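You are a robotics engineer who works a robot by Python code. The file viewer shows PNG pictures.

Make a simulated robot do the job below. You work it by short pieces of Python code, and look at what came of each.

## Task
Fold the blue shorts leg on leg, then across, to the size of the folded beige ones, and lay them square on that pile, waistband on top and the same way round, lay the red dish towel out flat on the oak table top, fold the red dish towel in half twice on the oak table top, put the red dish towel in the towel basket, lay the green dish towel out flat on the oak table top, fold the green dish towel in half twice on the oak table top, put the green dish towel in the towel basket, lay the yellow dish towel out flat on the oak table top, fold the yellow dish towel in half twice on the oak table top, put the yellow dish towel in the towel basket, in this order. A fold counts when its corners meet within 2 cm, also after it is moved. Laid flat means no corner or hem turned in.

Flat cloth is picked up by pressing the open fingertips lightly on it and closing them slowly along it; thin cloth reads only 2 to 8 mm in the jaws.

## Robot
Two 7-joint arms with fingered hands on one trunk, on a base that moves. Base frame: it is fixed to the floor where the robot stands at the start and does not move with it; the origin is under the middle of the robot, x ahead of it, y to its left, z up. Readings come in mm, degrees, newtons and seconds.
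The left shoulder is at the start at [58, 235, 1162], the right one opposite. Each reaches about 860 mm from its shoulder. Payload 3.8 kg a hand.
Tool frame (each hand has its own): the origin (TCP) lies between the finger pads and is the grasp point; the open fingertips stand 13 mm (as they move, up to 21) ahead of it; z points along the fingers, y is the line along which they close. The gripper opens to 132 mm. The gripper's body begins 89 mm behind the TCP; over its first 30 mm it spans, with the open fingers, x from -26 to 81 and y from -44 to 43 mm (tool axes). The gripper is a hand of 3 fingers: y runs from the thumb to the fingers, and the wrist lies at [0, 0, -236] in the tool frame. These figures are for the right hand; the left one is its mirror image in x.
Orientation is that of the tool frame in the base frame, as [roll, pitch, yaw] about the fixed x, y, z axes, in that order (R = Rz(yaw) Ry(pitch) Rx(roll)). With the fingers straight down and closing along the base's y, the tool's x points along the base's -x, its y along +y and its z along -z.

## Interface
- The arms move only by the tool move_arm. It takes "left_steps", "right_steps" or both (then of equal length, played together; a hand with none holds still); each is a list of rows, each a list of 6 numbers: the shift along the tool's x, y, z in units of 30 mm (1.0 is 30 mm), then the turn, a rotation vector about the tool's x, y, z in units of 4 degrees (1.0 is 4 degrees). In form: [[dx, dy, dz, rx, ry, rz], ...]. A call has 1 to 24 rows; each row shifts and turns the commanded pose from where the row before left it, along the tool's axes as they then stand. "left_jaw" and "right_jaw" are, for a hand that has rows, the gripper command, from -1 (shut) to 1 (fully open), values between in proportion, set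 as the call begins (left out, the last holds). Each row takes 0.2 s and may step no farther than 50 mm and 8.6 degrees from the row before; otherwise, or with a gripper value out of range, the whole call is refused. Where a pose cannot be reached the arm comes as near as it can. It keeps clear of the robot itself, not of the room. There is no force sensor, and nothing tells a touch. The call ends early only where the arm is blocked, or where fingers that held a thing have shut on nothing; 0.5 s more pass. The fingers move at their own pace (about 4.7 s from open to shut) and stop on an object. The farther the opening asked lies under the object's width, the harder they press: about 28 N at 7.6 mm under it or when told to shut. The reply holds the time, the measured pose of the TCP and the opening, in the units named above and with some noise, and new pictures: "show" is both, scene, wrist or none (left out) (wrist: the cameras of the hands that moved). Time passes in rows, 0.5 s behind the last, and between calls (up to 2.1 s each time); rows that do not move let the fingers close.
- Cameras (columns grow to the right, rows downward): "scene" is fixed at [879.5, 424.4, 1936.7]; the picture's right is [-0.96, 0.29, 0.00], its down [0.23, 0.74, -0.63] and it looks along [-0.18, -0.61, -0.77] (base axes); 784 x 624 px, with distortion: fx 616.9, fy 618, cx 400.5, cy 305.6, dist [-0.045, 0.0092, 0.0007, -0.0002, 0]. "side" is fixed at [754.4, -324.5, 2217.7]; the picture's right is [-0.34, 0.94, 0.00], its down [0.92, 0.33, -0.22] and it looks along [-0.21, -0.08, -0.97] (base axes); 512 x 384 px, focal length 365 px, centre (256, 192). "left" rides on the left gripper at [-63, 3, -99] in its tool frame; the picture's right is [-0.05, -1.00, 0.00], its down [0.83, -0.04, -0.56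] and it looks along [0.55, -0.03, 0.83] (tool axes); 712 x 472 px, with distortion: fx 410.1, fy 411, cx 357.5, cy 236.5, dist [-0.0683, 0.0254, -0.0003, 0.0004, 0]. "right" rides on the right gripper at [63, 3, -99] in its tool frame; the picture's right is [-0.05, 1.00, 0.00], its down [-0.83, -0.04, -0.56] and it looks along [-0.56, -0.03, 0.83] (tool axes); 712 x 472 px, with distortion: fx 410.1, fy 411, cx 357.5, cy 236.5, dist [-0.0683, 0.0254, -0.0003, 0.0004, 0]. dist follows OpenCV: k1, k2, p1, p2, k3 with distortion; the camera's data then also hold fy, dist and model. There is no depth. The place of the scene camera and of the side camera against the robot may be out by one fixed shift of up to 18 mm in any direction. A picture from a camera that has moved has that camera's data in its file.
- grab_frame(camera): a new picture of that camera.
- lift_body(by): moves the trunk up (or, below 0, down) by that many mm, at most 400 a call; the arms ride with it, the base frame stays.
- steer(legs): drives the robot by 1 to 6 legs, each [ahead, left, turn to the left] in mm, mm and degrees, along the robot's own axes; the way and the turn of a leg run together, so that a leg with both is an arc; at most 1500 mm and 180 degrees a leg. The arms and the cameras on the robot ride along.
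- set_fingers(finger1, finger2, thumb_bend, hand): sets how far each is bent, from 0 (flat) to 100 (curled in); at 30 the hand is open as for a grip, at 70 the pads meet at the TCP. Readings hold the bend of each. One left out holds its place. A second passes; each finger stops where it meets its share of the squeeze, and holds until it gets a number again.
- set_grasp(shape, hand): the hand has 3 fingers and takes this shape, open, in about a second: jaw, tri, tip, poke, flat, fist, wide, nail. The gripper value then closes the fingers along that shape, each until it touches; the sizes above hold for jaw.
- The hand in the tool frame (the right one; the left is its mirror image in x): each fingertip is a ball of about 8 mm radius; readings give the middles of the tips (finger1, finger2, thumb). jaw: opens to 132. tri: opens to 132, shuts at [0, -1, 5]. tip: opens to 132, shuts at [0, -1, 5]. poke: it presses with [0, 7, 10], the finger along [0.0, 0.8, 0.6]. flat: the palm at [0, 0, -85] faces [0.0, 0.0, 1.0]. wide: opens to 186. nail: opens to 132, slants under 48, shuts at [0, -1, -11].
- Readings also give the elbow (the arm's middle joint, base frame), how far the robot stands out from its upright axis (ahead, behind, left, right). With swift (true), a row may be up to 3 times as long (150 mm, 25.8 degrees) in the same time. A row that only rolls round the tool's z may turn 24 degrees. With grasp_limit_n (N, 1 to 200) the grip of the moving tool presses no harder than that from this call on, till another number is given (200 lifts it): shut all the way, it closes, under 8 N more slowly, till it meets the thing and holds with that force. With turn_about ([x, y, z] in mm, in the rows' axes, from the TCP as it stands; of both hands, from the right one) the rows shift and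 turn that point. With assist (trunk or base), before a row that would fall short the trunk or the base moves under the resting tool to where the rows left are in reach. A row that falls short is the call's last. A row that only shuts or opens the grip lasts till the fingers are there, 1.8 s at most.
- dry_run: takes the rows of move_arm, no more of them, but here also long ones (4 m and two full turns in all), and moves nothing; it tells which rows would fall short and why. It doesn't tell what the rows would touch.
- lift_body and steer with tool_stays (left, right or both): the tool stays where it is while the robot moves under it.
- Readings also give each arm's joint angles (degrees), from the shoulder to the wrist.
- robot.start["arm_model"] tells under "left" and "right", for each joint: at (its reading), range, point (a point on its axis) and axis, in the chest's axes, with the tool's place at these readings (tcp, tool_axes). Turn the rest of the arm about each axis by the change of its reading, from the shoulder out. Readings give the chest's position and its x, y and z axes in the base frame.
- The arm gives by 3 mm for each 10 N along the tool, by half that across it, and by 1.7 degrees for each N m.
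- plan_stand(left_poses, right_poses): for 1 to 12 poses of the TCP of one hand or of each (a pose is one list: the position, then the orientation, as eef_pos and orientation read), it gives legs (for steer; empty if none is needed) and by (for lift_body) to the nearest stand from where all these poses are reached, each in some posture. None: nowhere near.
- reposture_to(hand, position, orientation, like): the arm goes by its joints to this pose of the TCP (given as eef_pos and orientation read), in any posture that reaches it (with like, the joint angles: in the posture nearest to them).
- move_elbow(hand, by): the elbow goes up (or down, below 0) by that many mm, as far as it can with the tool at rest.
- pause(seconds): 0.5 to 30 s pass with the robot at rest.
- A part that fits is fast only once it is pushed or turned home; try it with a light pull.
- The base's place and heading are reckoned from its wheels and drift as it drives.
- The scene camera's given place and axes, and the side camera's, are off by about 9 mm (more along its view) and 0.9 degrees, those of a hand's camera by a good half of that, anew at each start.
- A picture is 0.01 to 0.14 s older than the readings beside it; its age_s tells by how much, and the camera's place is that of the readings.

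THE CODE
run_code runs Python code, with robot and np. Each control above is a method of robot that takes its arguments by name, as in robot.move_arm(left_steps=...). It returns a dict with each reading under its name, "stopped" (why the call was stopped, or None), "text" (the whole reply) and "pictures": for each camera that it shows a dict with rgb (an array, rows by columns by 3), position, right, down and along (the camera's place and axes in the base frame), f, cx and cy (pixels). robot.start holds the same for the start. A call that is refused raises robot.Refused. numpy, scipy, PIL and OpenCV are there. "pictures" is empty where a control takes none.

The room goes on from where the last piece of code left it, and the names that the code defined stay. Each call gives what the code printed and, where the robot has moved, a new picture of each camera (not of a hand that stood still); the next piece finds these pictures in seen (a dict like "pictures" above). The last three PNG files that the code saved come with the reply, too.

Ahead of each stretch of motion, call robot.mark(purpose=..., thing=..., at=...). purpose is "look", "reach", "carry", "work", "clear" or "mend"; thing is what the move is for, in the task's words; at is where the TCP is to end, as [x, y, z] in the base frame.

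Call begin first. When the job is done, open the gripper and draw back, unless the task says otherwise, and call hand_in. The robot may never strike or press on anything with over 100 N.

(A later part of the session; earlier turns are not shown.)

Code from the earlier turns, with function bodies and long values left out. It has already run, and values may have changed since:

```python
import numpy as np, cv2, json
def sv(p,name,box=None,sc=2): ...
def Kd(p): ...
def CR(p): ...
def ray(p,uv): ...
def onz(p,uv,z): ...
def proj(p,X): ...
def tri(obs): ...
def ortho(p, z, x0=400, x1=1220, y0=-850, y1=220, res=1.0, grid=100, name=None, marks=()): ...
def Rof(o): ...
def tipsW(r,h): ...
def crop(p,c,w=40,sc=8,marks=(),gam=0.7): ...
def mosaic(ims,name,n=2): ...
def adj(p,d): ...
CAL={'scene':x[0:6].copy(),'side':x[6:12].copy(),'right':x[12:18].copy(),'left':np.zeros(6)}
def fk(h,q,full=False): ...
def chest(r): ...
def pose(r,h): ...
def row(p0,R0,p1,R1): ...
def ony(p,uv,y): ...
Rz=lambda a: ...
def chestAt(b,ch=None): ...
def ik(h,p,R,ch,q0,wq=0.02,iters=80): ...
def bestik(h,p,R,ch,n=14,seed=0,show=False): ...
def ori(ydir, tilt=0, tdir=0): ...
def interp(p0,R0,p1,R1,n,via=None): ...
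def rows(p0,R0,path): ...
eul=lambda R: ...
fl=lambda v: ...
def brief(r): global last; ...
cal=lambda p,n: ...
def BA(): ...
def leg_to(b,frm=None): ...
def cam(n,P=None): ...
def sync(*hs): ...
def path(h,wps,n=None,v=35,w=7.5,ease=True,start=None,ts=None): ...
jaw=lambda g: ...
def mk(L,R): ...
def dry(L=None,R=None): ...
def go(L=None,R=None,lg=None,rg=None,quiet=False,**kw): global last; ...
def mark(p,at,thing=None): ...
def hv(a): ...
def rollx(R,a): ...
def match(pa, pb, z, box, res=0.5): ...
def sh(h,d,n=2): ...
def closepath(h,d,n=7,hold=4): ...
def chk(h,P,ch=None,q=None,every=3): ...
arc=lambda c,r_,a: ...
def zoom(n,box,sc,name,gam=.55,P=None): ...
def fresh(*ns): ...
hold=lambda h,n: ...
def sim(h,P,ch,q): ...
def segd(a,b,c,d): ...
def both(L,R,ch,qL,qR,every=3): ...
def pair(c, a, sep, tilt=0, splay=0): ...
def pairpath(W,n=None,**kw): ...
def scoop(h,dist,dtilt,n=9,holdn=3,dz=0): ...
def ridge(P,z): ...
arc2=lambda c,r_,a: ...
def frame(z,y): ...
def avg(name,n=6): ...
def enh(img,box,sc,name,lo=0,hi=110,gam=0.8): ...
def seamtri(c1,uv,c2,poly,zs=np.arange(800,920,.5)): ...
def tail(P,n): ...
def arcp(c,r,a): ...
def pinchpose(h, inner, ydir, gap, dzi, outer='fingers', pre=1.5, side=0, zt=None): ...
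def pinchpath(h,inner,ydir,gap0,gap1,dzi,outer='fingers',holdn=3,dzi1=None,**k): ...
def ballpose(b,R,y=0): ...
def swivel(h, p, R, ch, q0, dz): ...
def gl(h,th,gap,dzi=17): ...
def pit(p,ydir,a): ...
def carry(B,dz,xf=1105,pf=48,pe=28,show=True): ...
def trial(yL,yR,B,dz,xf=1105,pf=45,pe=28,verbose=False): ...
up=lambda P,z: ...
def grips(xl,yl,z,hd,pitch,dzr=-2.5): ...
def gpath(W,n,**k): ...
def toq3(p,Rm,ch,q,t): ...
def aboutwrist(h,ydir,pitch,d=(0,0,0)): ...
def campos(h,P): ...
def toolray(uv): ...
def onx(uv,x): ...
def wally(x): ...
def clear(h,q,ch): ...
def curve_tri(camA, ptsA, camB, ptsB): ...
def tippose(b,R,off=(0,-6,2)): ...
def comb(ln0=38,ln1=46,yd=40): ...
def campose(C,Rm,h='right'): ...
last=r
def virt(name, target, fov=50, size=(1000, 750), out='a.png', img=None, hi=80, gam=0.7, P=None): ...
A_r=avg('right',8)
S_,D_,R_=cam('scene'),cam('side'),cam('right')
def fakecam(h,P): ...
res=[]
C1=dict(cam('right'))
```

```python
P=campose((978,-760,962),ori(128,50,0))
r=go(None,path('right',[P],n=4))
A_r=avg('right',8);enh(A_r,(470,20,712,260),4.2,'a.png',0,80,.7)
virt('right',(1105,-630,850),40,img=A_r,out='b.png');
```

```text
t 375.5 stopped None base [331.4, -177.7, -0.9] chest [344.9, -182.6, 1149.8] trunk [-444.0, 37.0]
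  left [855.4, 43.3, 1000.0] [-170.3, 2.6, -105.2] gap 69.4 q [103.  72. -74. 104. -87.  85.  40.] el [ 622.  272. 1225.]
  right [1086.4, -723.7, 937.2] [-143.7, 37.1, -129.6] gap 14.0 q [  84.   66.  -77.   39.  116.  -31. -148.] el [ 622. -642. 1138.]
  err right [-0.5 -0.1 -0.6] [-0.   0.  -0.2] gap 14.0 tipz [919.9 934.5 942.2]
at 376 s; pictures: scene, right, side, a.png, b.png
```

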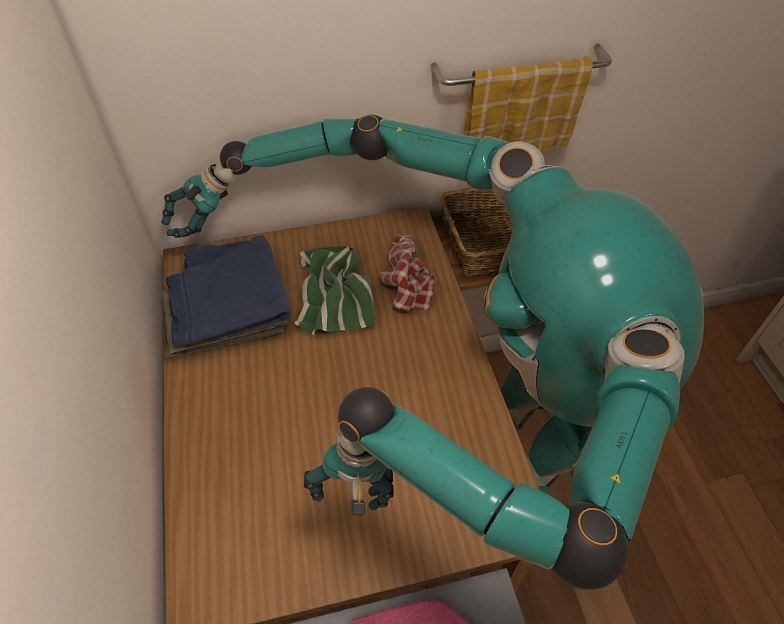

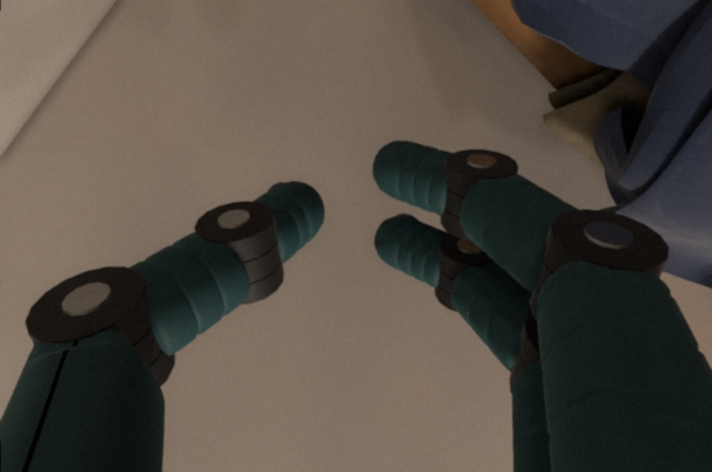

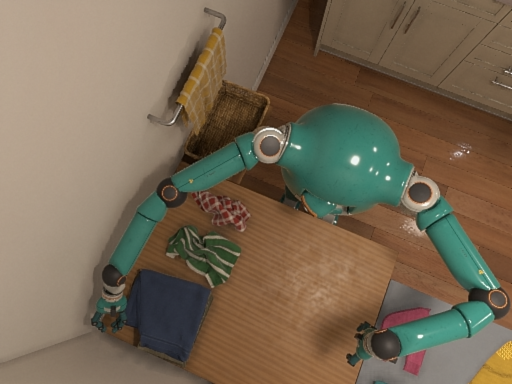

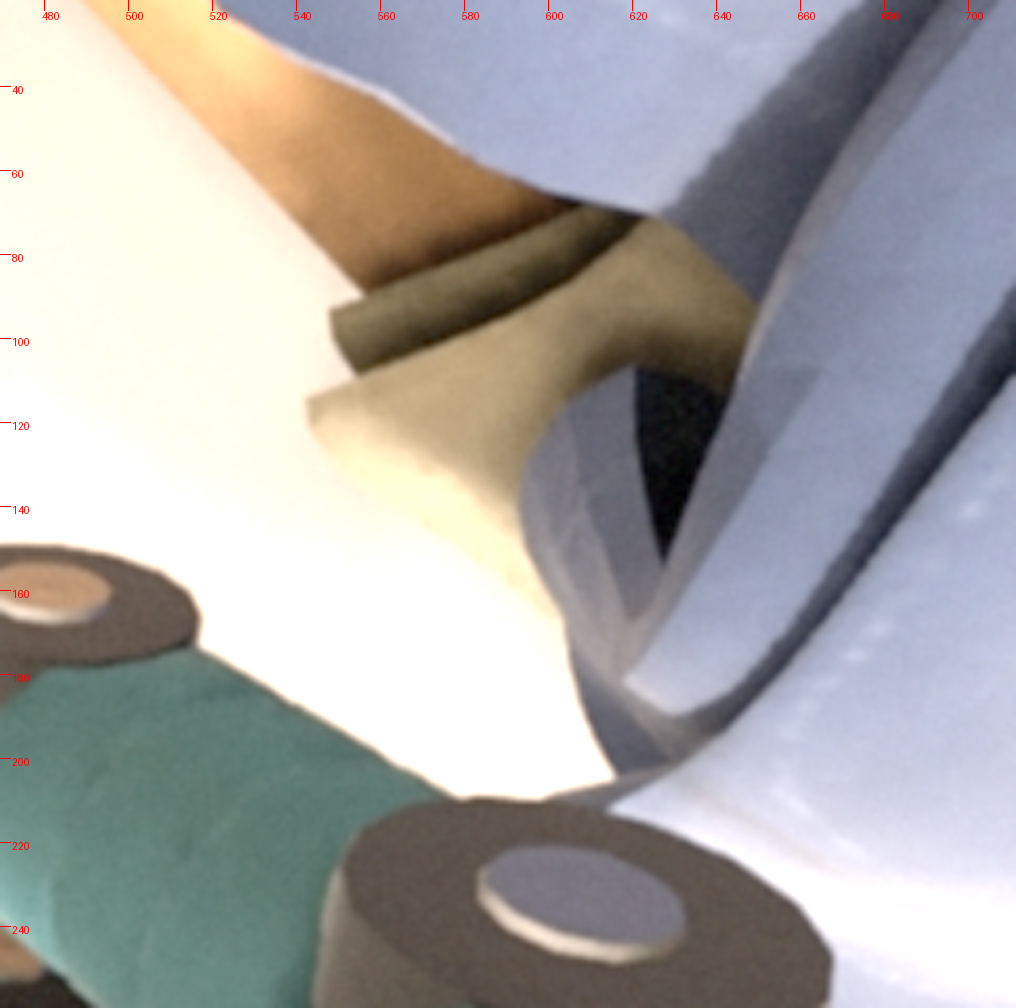

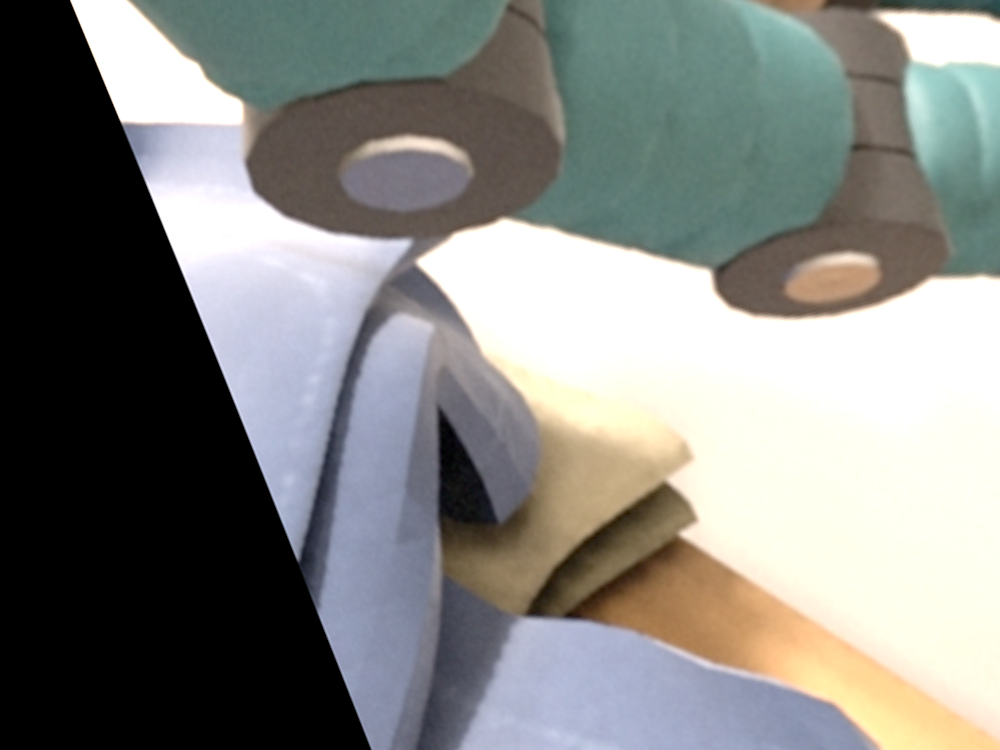

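```python
C2=dict(cam('right'));C2['rgb']=A_r.copy();print(C2['position'])
print('W2 corner',tri([(C1,(631,208)),(C2,(620,106))]),[onz(C2,(620,106),z).round().tolist() for z in(820,825,830)])
print('beige corner',[onz(C2,(542,115),z).round().tolist() for z in(815,822)],'lower beige',[onz(C2,(548,94),z).round().tolist() for z in(801,808)])
for nm,uv in(('apex',(618,182)),('apex in',(628,153)),('front',(593,135)),('W2 edge',(647,105)),('W2 edge',(665,55)),('leg hem',(624,70)),('leg hem',(652,97)),('leg hem',(560,41)),('W1 seam',(614,212))):
    print(nm,[onz(C2,uv,z).round().tolist() for z in(830,845,855,865,875)])
```

```text
[ 980.3 -754.3  960.4]
W2 corner (array([1098.8, -636.6,  828.5]), [0.2701664902989947, 0.27016649029866674]) [[1106.0, -629.0, 820.0], [1102.0, -633.0, 825.0], [1097.0, -638.0, 830.0]]
beige corner [[1150.0, -635.0, 815.0], [1141.0, -641.0, 822.0]] lower beige [[1151.0, -637.0, 801.0], [1143.0, -642.0, 808.0]]
apex [[1131.0, -586.0, 830.0], [1114.0, -605.0, 845.0], [1102.0, -618.0, 855.0], [1091.0, -631.0, 865.0], [1079.0, -644.0, 875.0]]
apex in [[1112.0, -607.0, 830.0], [1097.0, -624.0, 845.0], [1087.0, -636.0, 855.0], [1077.0, -647.0, 865.0], [1067.0, -658.0, 875.0]]
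front [[1119.0, -625.0, 830.0], [1103.0, -640.0, 845.0], [1093.0, -650.0, 855.0], [1082.0, -660.0, 865.0], [1071.0, -670.0, 875.0]]
W2 edge [[1088.0, -634.0, 830.0], [1076.0, -648.0, 845.0], [1067.0, -657.0, 855.0], [1059.0, -666.0, 865.0], [1051.0, -675.0, 875.0]]
W2 edge [[1070.0, -654.0, 830.0], [1060.0, -666.0, 845.0], [1053.0, -673.0, 855.0], [1046.0, -681.0, 865.0], [1039.0, -689.0, 875.0]]
leg hem [[1085.0, -655.0, 830.0], [1073.0, -666.0, 845.0], [1065.0, -674.0, 855.0], [1057.0, -682.0, 865.0], [1049.0, -689.0, 875.0]]
leg hem [[1084.0, -637.0, 830.0], [1072.0, -651.0, 845.0], [1064.0, -660.0, 855.0], [1056.0, -669.0, 865.0], [1048.0, -678.0, 875.0]]
leg hem [[1096.0, -679.0, 830.0], [1082.0, -688.0, 845.0], [1073.0, -694.0, 855.0], [1065.0, -699.0, 865.0], [1056.0, -705.0, 875.0]]
W1 seam [[1153.0, -557.0, 830.0], [1133.0, -579.0, 845.0], [1119.0, -595.0, 855.0], [1106.0, -610.0, 865.0], [1093.0, -625.0, 875.0]]
at 376 s; pictures: none, as the robot has not moved
```

```python
TIP=np.array([0,-3,0.]);A_=np.array([1091,-660,838.]);B_=np.array([1089,-623,840.]);D2=np.array([1122,-622,872.])
def leanR(yd,lx,ly):
    v=np.array([np.tan(np.radians(lx)),np.tan(np.radians(ly))]);return ori(yd,np.degrees(np.arctan(np.linalg.norm(v))),np.degrees(np.arctan2(v[1],v[0])))
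def legdist(p): # distance to the legs' block
    d=np.array([max(p[0]-1079,0),max(-730-p[1],0),max(p[2]-857,0)]);return np.linalg.norm(d)
rows=[]
for yd in(85,95,105,115,125):
  for lx in(10,15,20,25,30):
    for ly in(10,15,20,25):
        Rm=leanR(yd,lx,ly);o=[]
        for b in(A_,B_):
            p=b-Rm@TIP
            kn=min(legdist(p+Rm@np.array([x,y,z]))-r_ for x in(-7,7) for y,z,r_ in((-20,-15,9),(-32,-28,7),(-43,-42,10)))
            fz=min((p+Rm@np.array([x,100,-11]))[2] for x in(-12,12))-8
            o.append((kn,fz))
        wr=A_-236*Rm[:,2]
        rows.append((yd,lx,ly,round(min(x[0] for x in o)),round(min(x[1] for x in o)),round(wr[1]-wally(wr[0])+12-42),round(np.linalg.norm(wr-[500,-455,1167])),round(np.linalg.norm(D2-236*Rm[:,2]-[500,-455,1167]))))
for x in rows:
    if x[3]>=-3 and x[4]>=853 and x[5]>15 and x[6]<612: print(x)
```

```text
(115, 20, 25, -2, 858, 21, 611, 614)
at 376 s; pictures: none, as the robot has not moved
```

```python
b0=np.array(last['robot x, y, heading']);ch=chest(last)
IM=(np.array([1065,-515,945.]),leanR(115,21,5))
Wk=[tippose((1100,-600,930),leanR(115,18,14),TIP),tippose((1092,-662,885),leanR(115,21,25),TIP),tippose(A_,leanR(115,21,25),TIP),tippose(B_,leanR(115,21,25),TIP),tippose((1103,-620,862),leanR(112,23,24),TIP),tippose(D2,leanR(110,27,22),TIP)]
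o=sim('right',path('right',[IM],n=8),ch,np.array(last['right_joint angles']));qs=o[-1][1];print(round(o[-1][0]),qs.round(),np.min([clear('right',a[1],ch) for a in o],0))
for B in((338,-275,22),(338,-275,18),(338,-260,24)):
    B=np.array(B,float);q=qs;out=[]
    for t in np.linspace(0,1,6)[1:]:
        c2=chestAt(b0+(B-b0)*t);q,e,el=ik('right',*IM,c2,q);out.append((e,q,clear('right',q,c2)))
    st=IM
    for w in Wk:
        for a in sim('right',path('right',[w],start=st,n=3),c2,q): q=a[1];out.append((a[0],q,clear('right',q,c2)))
        st=w
    print(B,'e',round(max(o[0] for o in out)),'q4',[round(o[1][3]) for o in out[4::3]],'clear',np.min([o[2] for o in out],0),out[13][1].round(),q.round())
```

```text
0 [ 103.   51.  -92.   39.  109.  -62. -107.] [127  97  49]
[ 338. -275.   22.] e 0 q4 [82, 55, 37, 32, 46, 46, 47] clear [153  65  10] [  70.   78.  -84.   32.  150.  -60. -141.] [  79.   83.  -89.   47.  144.  -47. -125.]
[ 338. -275.   18.] e 0 q4 [78, 49, 28, 21, 39, 40, 40] clear [143  71  10] [  74.   68.  -80.   21.  144.  -65. -141.] [  80.   75.  -85.   40.  138.  -51. -124.]
[ 338. -260.   24.] e 0 q4 [83, 55, 34, 29, 44, 45, 46] clear [165  78  10] [  67.   80.  -84.   29.  155.  -62. -144.] [  76.   86.  -91.   46.  149.  -48. -130.]
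at 376 s; pictures: none, as the robot has not moved
```

```python
mark('mend',A_)
r=go(None,path('right',[IM],n=8))
r=robot.steer(legs=[leg_to((338,-272,22))],tool_stays='right');last=r;sync();brief(r)
print(clear('right',np.array(r['right_joint angles']),chest(r)))
```

```text
Traceback (most recent call last):
  File "code213", line 3, in <module>
    r=go(None,path('right',[IM],n=8))
  File "code17", line 27, in go
    kw.update(mk(L,R))
              ~~^^^^^
  File "code17", line 21, in mk
    if P: kw[h+'_steps']=rows(*CMD[h],list(P)+[P[-1]]*(n-len(P)))
                         ~~~~^^^^^^^^^^^^^^^^^^^^^^^^^^^^^^^^^^^^
TypeError: 'list' object is not callable
at 376 s; pictures: none, as the robot has not moved
```

```python
import linecache
import re
for k in range(1,30):
    s=''.join(linecache.getlines(f'code{k}'))
    m=re.search(r'def rows\(.*?(?=\n\S)',s,re.S)
    if m: print(k);print(m.group(0));exec(m.group(0))
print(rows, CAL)
```

```text
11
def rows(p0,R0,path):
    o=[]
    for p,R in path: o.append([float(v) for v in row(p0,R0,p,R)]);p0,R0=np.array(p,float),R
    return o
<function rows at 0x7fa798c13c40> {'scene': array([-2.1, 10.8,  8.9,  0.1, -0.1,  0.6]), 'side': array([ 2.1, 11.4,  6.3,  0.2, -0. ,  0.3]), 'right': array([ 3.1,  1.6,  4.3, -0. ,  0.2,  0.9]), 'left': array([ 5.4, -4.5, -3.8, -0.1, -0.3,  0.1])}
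at 376 s; pictures: none, as the robot has not moved
```

```python
mark('mend',A_)
r=go(None,path('right',[IM],n=8))
r=robot.steer(legs=[leg_to((338,-272,22))],tool_stays='right');last=r;sync();brief(r)
print(clear('right',np.array(r['right_joint angles']),chest(r)))
```

```text
t 377.6 stopped None base [331.4, -177.7, -0.9] chest [345.3, -182.3, 1149.1] trunk [-444.0, 37.0]
  left [855.3, 43.4, 1000.3] [-170.3, 2.7, -105.2] gap 69.4 q [103.  72. -74. 104. -87.  85.  40.] el [ 622.  272. 1224.]
  right [1065.0, -515.2, 944.6] [-175.0, 20.9, -154.2] gap 14.0 q [ 104.   51.  -92.   40.  109.  -63. -107.] el [ 683. -550. 1187.]
  err right [ 0.  -0.2 -0.4] [-0.3 -0.  -0.2] gap 14.0 tipz [934.1 943.3 942.5]
t 381.3 stopped None base [341.1, -277.0, 22.6] chest [353.0, -271.9, 1148.6] trunk [-444.0, 38.0]
  left [731.9, 137.4, 1000.1] [-170.3, 2.7, -81.9] gap 69.4 q [103.  72. -74. 104. -87.  85.  40.] el [ 427.  256. 1224.]
  right [1067.6, -510.0, 944.4] [-175.3, 21.0, -153.8] gap 14.0 q [ 105.   90. -101.   84.   98.  -55.  -77.] el [ 729. -670. 1235.]
(159, 72, 232)
at 381 s; pictures: scene, right, left, side
```

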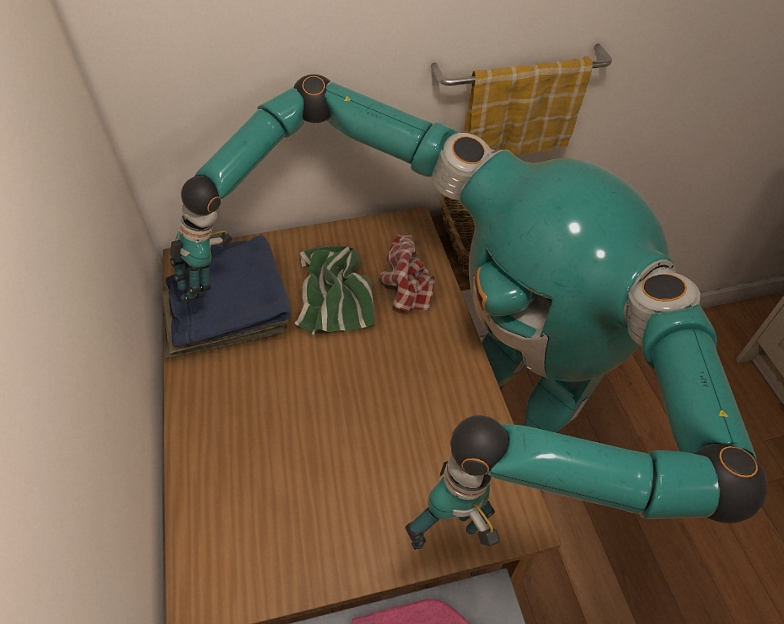

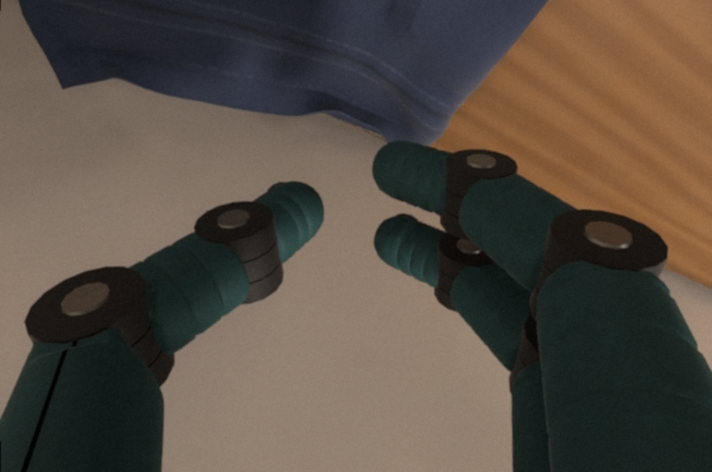

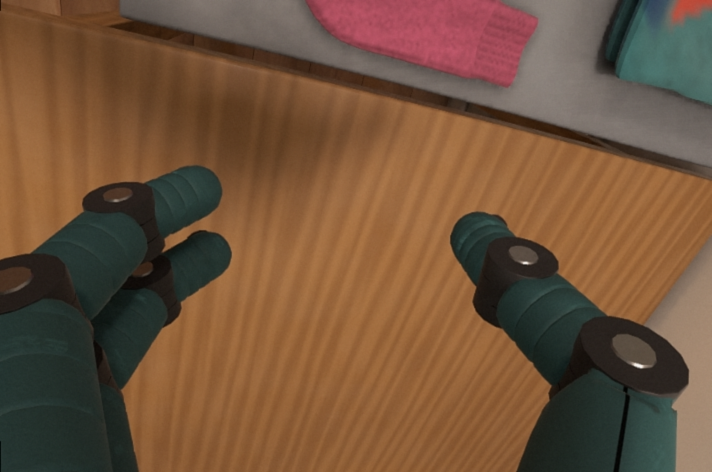

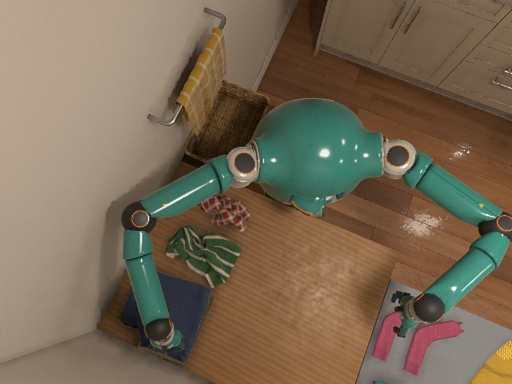

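```python
fresh('right');R_=cam('right');print([onz(R_,(63,88),z).round().tolist() for z in(878,882,886)])
r=robot.set_fingers(hand='right',finger1=0,finger2=0,thumb_bend=72);last=r;print(r['right_fingertips'],r['right_bend'])
```

```text
[[1122.0, -621.0, 878.0], [1118.0, -619.0, 882.0], [1113.0, -616.0, 886.0]]
[[11.8, 80.0, 0.0], [-12.6, 80.0, 0.3], [0.0, -5.0, 1.6]] [25.0, 25.0, 72.0]
at 383 s; pictures: scene, right, side
```

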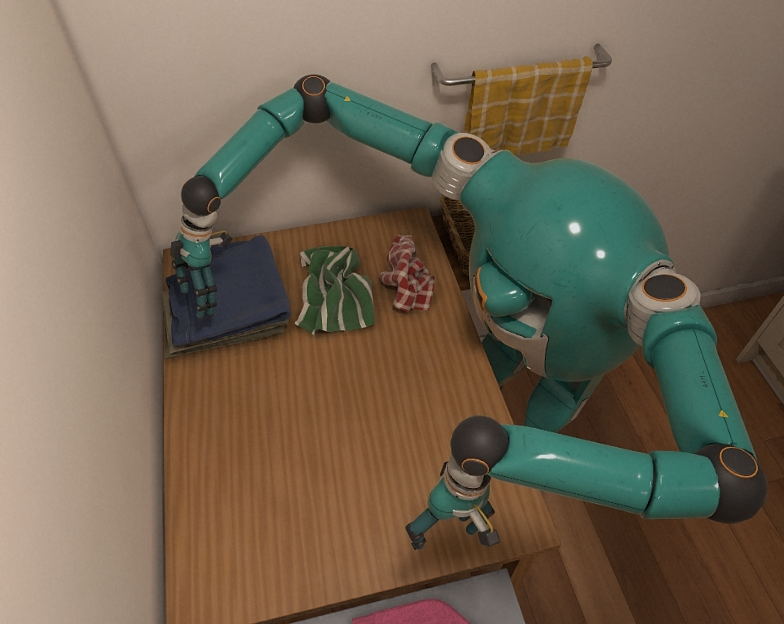

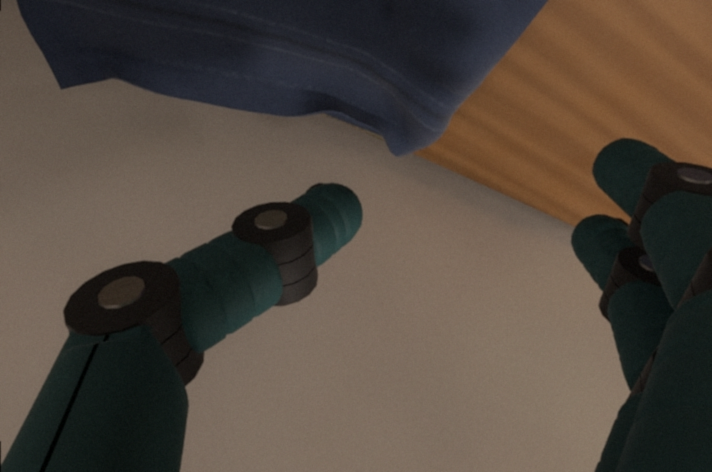

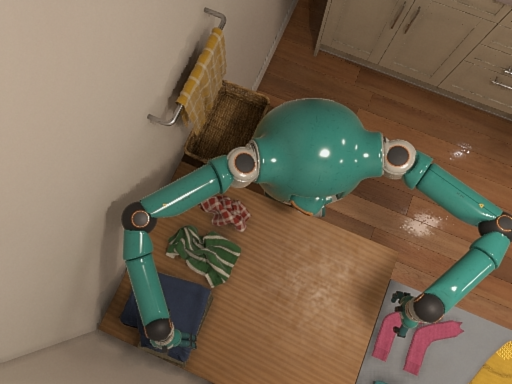

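```python
TIP=np.array([0,-5,1.6])
Rk=leanR(115,21,24)
R=path('right',[tippose((1100,-600,935),leanR(115,18,14),TIP),tippose((1095,-662,895),Rk,TIP)],n=8)
o=sim('right',R,chest(last),np.array(last['right_joint angles']));print(np.min([clear('right',a[1],chest(last)) for a in o],0))
if dry(None,R):
    r=go(None,R);print(r['right_fingertips'],tipsW(r,'right').round(),clear('right',np.array(r['right_joint angles']),chest(r)))
A_r=avg('right',6);enh(A_r,(200,0,620,280),2.5,'a.png',0,80,.7)
```

```text
[156  60  15]
every row is in reach
t 384.6 stopped None base [341.0, -276.8, 22.6] chest [352.7, -271.1, 1148.6] trunk [-444.0, 38.0]
  left [731.9, 137.9, 999.9] [-170.3, 2.6, -81.9] gap 69.4 q [103.  72. -74. 104. -87.  85.  40.] el [ 427.  256. 1224.]
  right [1091.8, -658.3, 898.1] [166.5, 27.8, -158.2] gap 92.4 q [  75.   87.  -84.   43.  145.  -60. -134.] el [ 728. -687. 1167.]
  err right [-0.4 -0.   0.7] [ 0.  -0.3  0.1] gap 92.4 tipz [925.1 933.3 897.4]
[[12.1, 103.5, -13.1], [-12.1, 100.7, -10.2], [-0.4, -3.3, 0.2]] [[1030. -578.  925.]
 [1052. -571.  933.]
 [1094. -661.  897.]] (155, 56, 15)
at 385 s; pictures: scene, right, side, a.png
```

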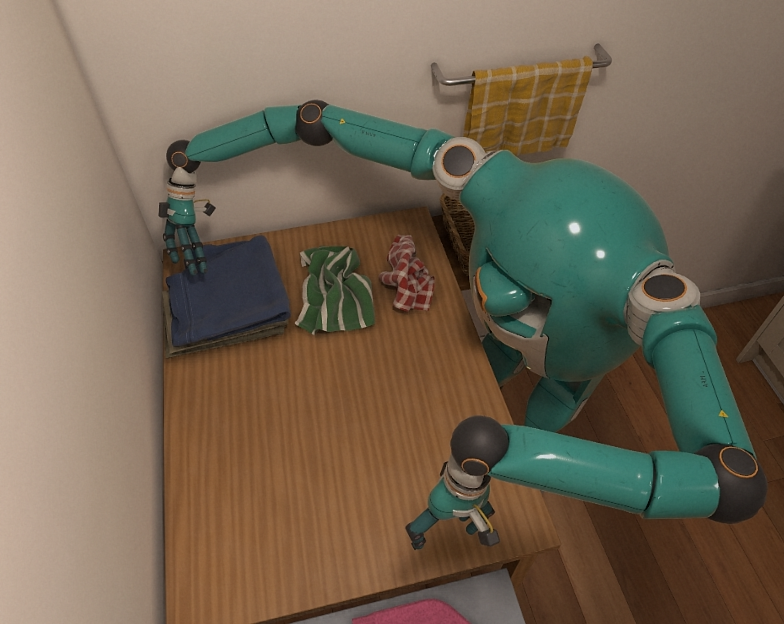

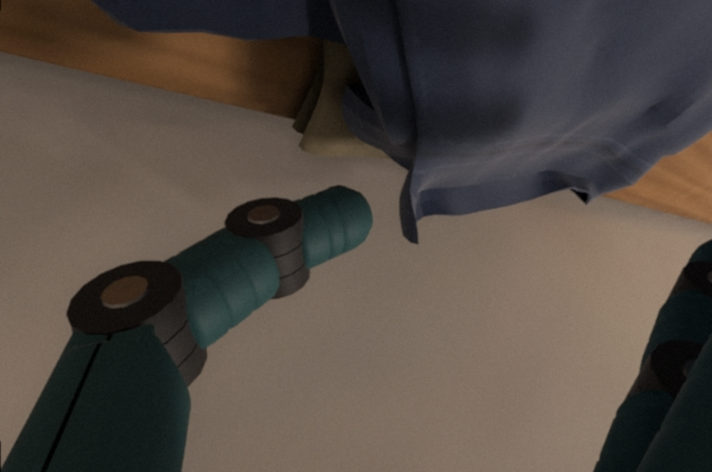

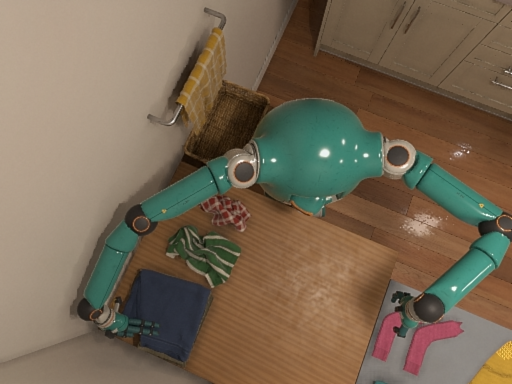

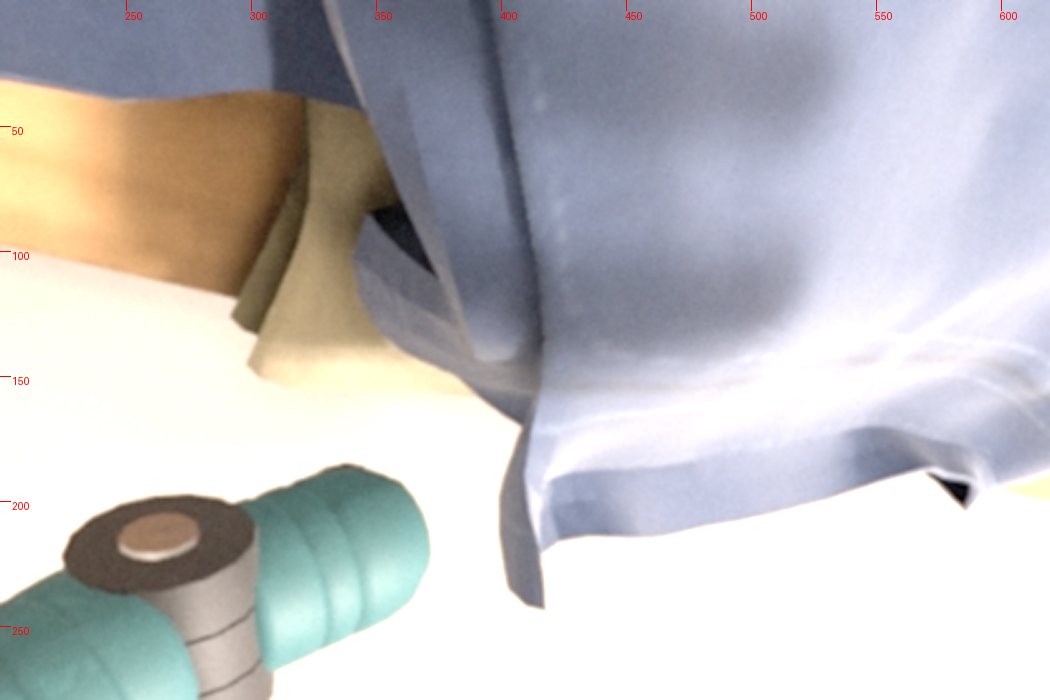

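```python
C3=dict(cam('right'));print(C3['position'])
for nm,uv,zs in(('W2 corner',(347,83),(826,830)),('beige corner',(300,146),(818,822)),('W1 corner',(417,242),(880,884)),('apex',(391,143),(860,866)),('apex in',(374,109),(850,858)),('hem',(340,42),(840,850)),('hem',(260,39),(845,855)),('hem corner',(130,28),(845,850)),('beige edge',(322,50),(818,822))):
    print(nm,[onz(C3,uv,z).round().tolist() for z in zs])
print(tri([(C2,(618,182)),(C3,(390,143))]),tri([(C2,(620,106)),(C3,(347,83))]),tri([(C2,(542,115)),(C3,(300,146))]))
print(onz(C3,(0,52),801),onz(C3,(290,117),801))
```

```text
[1008.4 -708.8  954.4]
W2 corner [[1100.0, -638.0, 826.0], [1098.0, -640.0, 830.0]]
beige corner [[1147.0, -640.0, 818.0], [1143.0, -642.0, 822.0]]
W1 corner [[1131.0, -602.0, 880.0], [1125.0, -608.0, 884.0]]
apex [[1096.0, -630.0, 860.0], [1091.0, -635.0, 866.0]]
apex in [[1091.0, -637.0, 850.0], [1085.0, -642.0, 858.0]]
hem [[1076.0, -655.0, 840.0], [1070.0, -659.0, 850.0]]
hem [[1079.0, -680.0, 845.0], [1072.0, -683.0, 855.0]]
hem corner [[1085.0, -714.0, 845.0], [1081.0, -714.0, 850.0]]
beige edge [[1094.0, -650.0, 818.0], [1092.0, -651.0, 822.0]]
(array([1084. , -639.9,  872. ]), [1.018560380770643, 1.018560380770383]) (array([1092.8, -643. ,  835.7]), [0.5839981137027237, 0.5839981137024778]) (array([1137.2, -644.8,  826.7]), [0.8719937660027839, 0.8719937660023299])
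[1137.7 -758.6  801. ] [1145.3 -643.8  801. ]
at 385 s; pictures: none, as the robot has not moved
```

```python
TIP=np.array([-0.4,-3.3,0.2])
R=path('right',[tippose((1092,-664,860),Rk,TIP),tippose((1090,-660,841),Rk,TIP),tippose((1087,-627,840),Rk,TIP)],n=7)
r=go(None,R);print(r['right_fingertips'],tipsW(r,'right').round())
enh(avg('right',4),(150,50,620,350),2.2,'a.png',0,80,.7)
enh(avg('scene',4),(150,205,290,360),7,'b.png',10,150)
```

```text
t 386.6 stopped None base [341.0, -276.8, 22.6] chest [352.8, -271.1, 1148.4] trunk [-444.0, 38.0]
  left [732.0, 137.8, 999.8] [-170.3, 2.6, -81.9] gap 69.4 q [103.  72. -74. 104. -87.  85.  40.] el [ 427.  256. 1224.]
  right [1084.5, -623.5, 841.0] [166.6, 27.7, -158.3] gap 92.4 q [  66.   86.  -76.   52.  140.  -51. -129.] el [ 725. -691. 1144.]
  err right [-0.6  0.9  0.3] [-0.1 -0.2 -0. ] gap 92.4 tipz [867.9 876.1 840.3]
[[12.1, 103.5, -13.1], [-12.1, 100.7, -10.2], [-0.4, -3.3, 0.2]] [[1023. -543.  868.]
 [1045. -536.  876.]
 [1086. -626.  840.]]
at 388 s; pictures: scene, right, side, a.png, b.png
```

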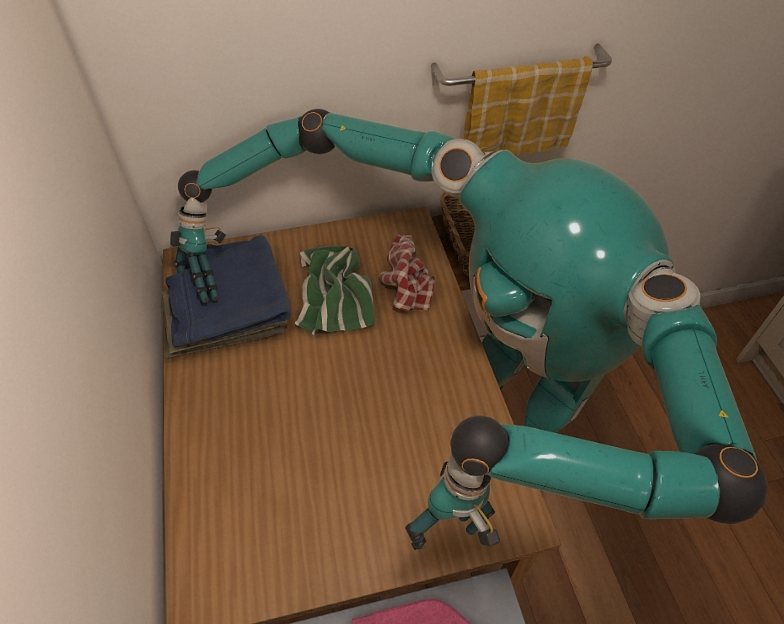

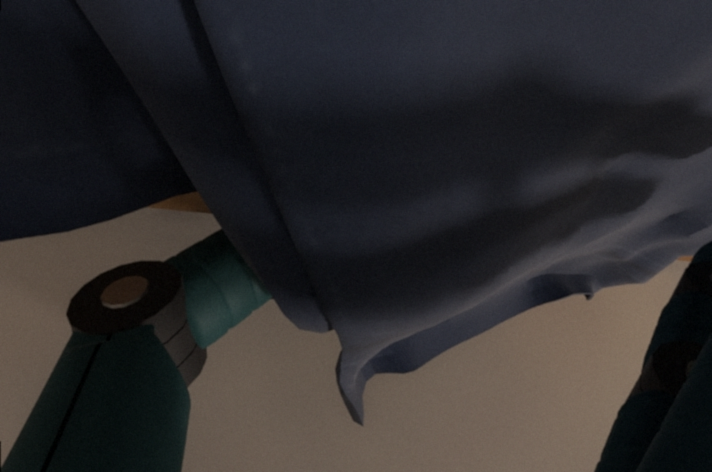

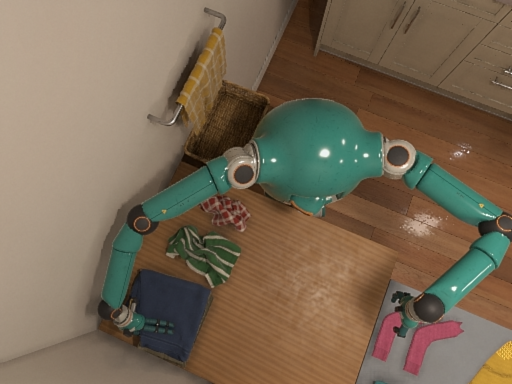

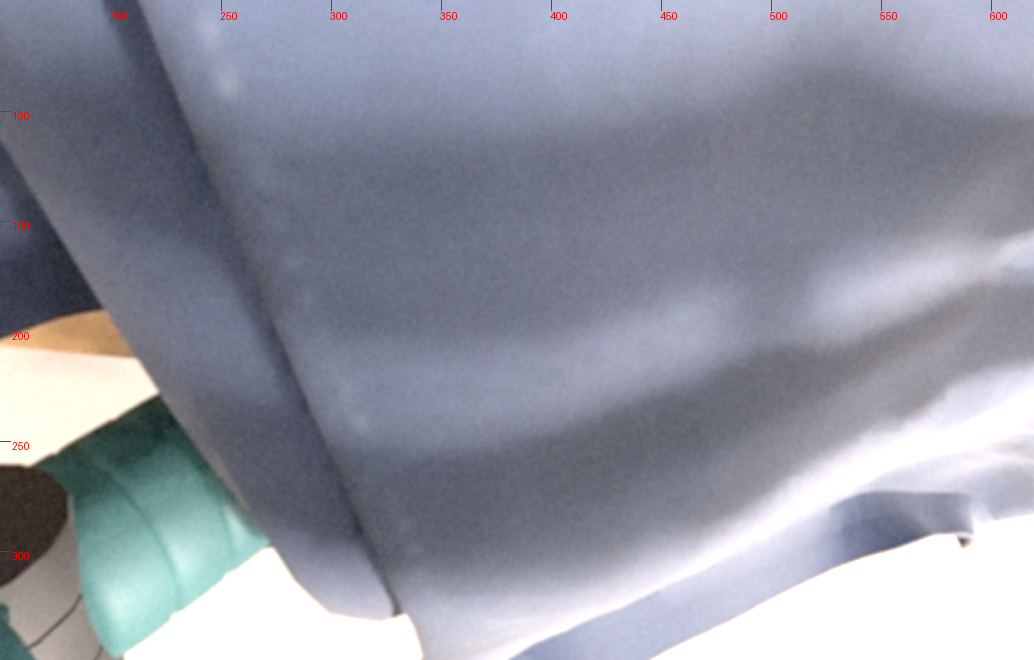

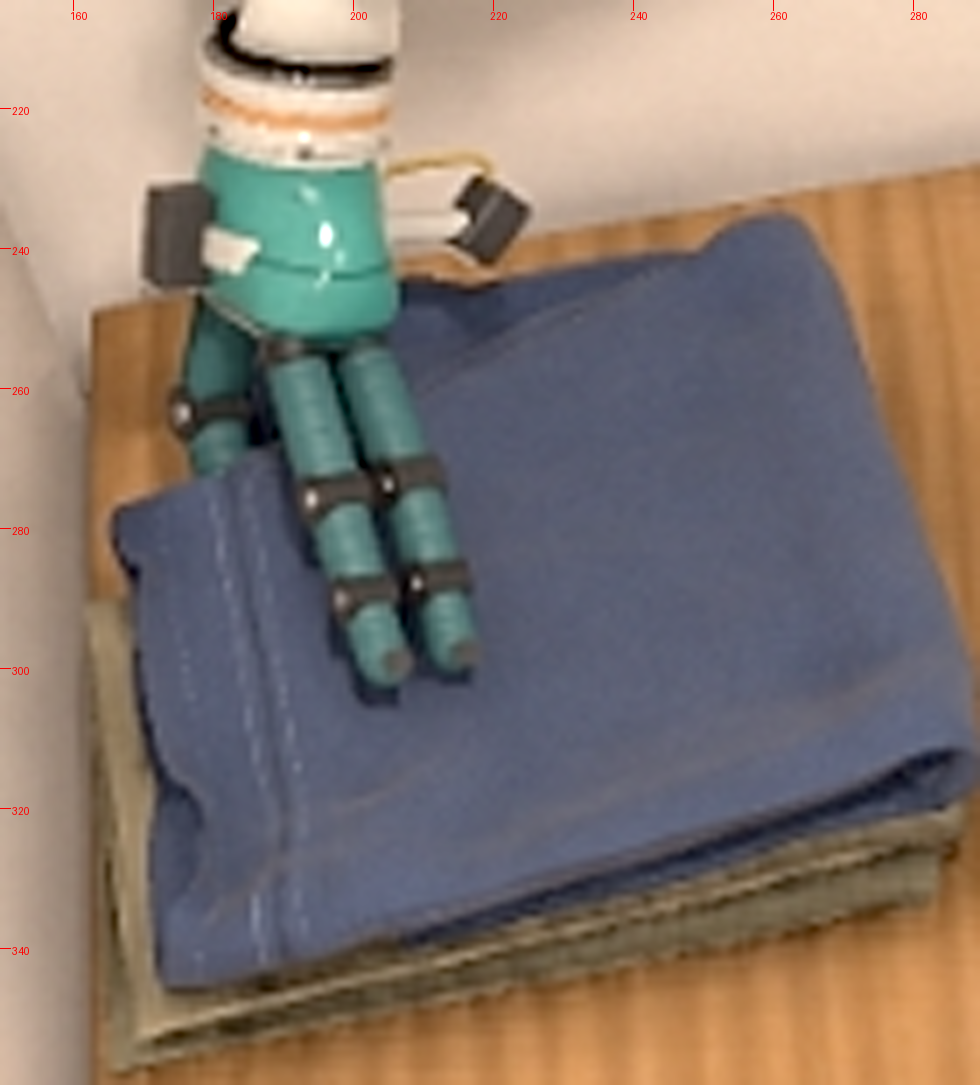

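```python
R=path('right',[tippose((1089,-620,858),leanR(114,22,24),TIP),tippose((1100,-617,872),leanR(112,24,23),TIP),tippose((1114,-616,878),leanR(110,27,22),TIP)],n=6)
r=go(None,R);print(r['right_fingertips'],tipsW(r,'right').round())
enh(avg('right',4),(150,100,620,450),2.2,'a.png',0,80,.7)
enh(avg('scene',4),(140,205,290,360),6.5,'b.png',10,150)
```

```text
t 389.8 stopped None base [341.0, -276.8, 22.6] chest [352.9, -271.0, 1148.4] trunk [-444.0, 38.0]
  left [732.1, 137.8, 999.8] [-170.3, 2.6, -81.9] gap 69.4 q [103.  72. -74. 104. -87.  85.  40.] el [ 427.  256. 1224.]
  right [1111.9, -612.7, 878.8] [168.3, 31.1, -163.3] gap 92.4 q [  71.   88.  -76.   56.  133.  -46. -118.] el [ 724. -691. 1161.]
  err right [-0.4  0.5  0.3] [ 0.1  0.1 -0. ] gap 92.4 tipz [901.5 913.1 878.3]
[[12.1, 103.5, -13.1], [-12.8, 102.0, -11.9], [-0.4, -3.3, 0.2]] [[1057. -526.  902.]
 [1078. -521.  913.]
 [1114. -616.  878.]]
at 391 s; pictures: scene, right, side, a.png, b.png
```

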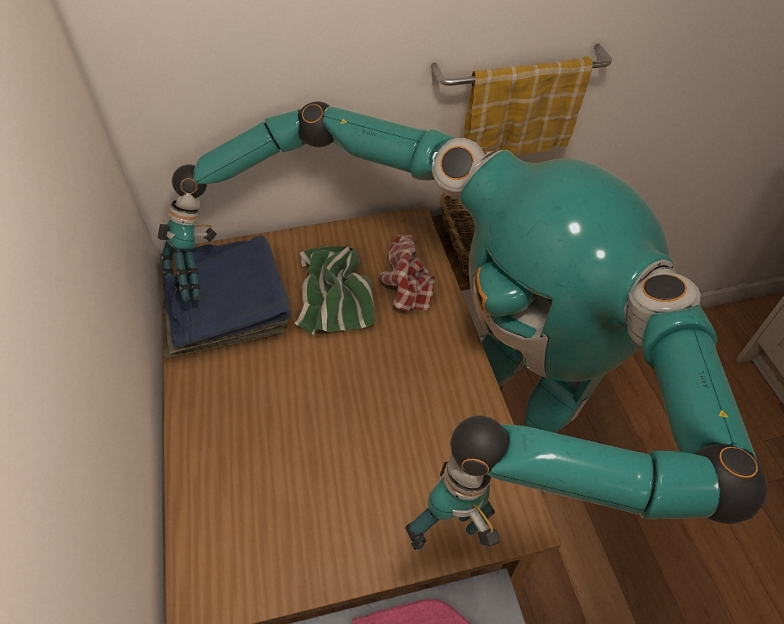

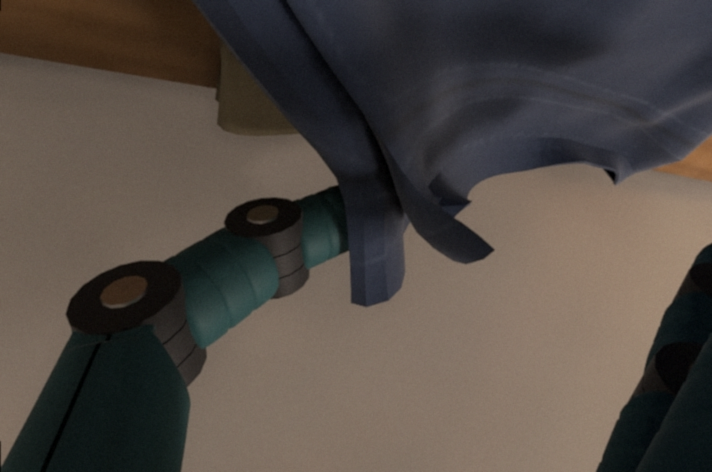

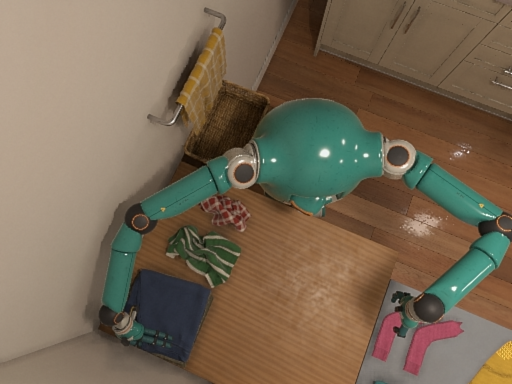

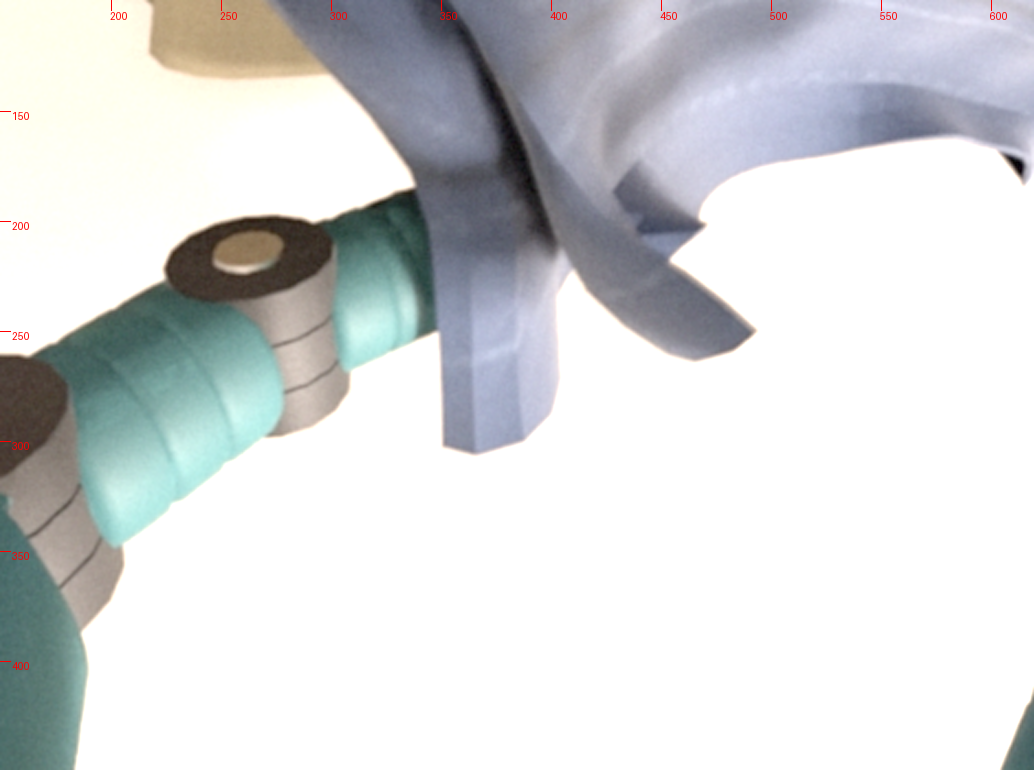

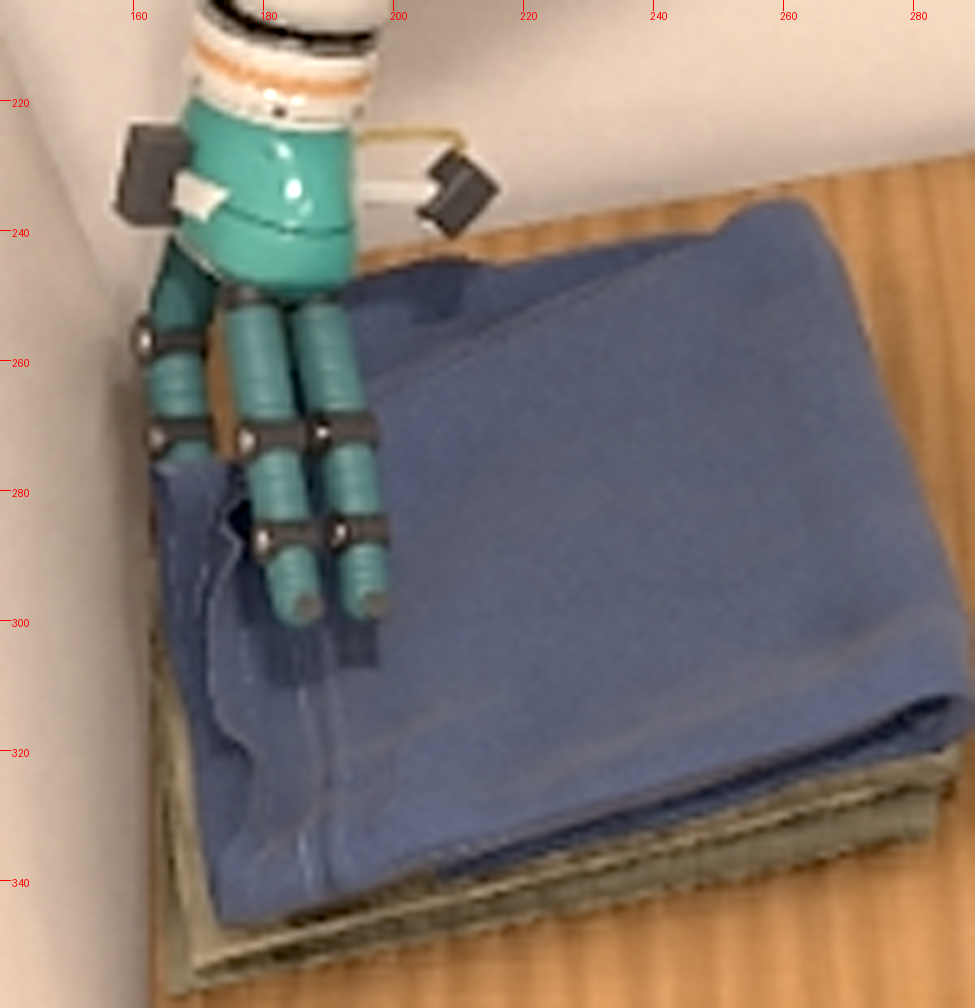

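```python
R=path('right',[tippose((1104,-620,850),leanR(112,24,24),TIP),tippose((1100,-632,836),leanR(114,22,24),TIP),tippose((1100,-662,838),Rk,TIP),tippose((1100,-665,893),Rk,TIP)],n=10)
o=sim('right',R,chest(last),np.array(last['right_joint angles']));print(np.min([clear('right',a[1],chest(last)) for a in o],0))
if dry(None,R): r=go(None,R)
A_r=avg('right',6);enh(A_r,(200,0,620,280),2.5,'a.png',0,80,.7)
enh(avg('scene',4),(140,205,290,360),6.5,'b.png',10,150)
```

```text
[154  53  11]
every row is in reach
t 393.2 stopped None base [341.0, -276.8, 22.6] chest [352.9, -271.0, 1148.4] trunk [-444.0, 38.0]
  left [732.1, 137.8, 999.6] [-170.3, 2.6, -81.9] gap 69.4 q [103.  72. -74. 104. -87.  85.  40.] el [ 427.  256. 1224.]
  right [1097.7, -661.8, 893.8] [166.3, 27.7, -158.2] gap 92.4 q [  69.   84.  -69.   37.  136.  -64. -133.] el [ 733. -681. 1147.]
  err right [-0.4  0.6  0.1] [ 0.2 -0.1  0.2] gap 92.4 tipz [921.1 931.4 893.1]
at 393 s; pictures: scene, right, side, a.png, b.png
```

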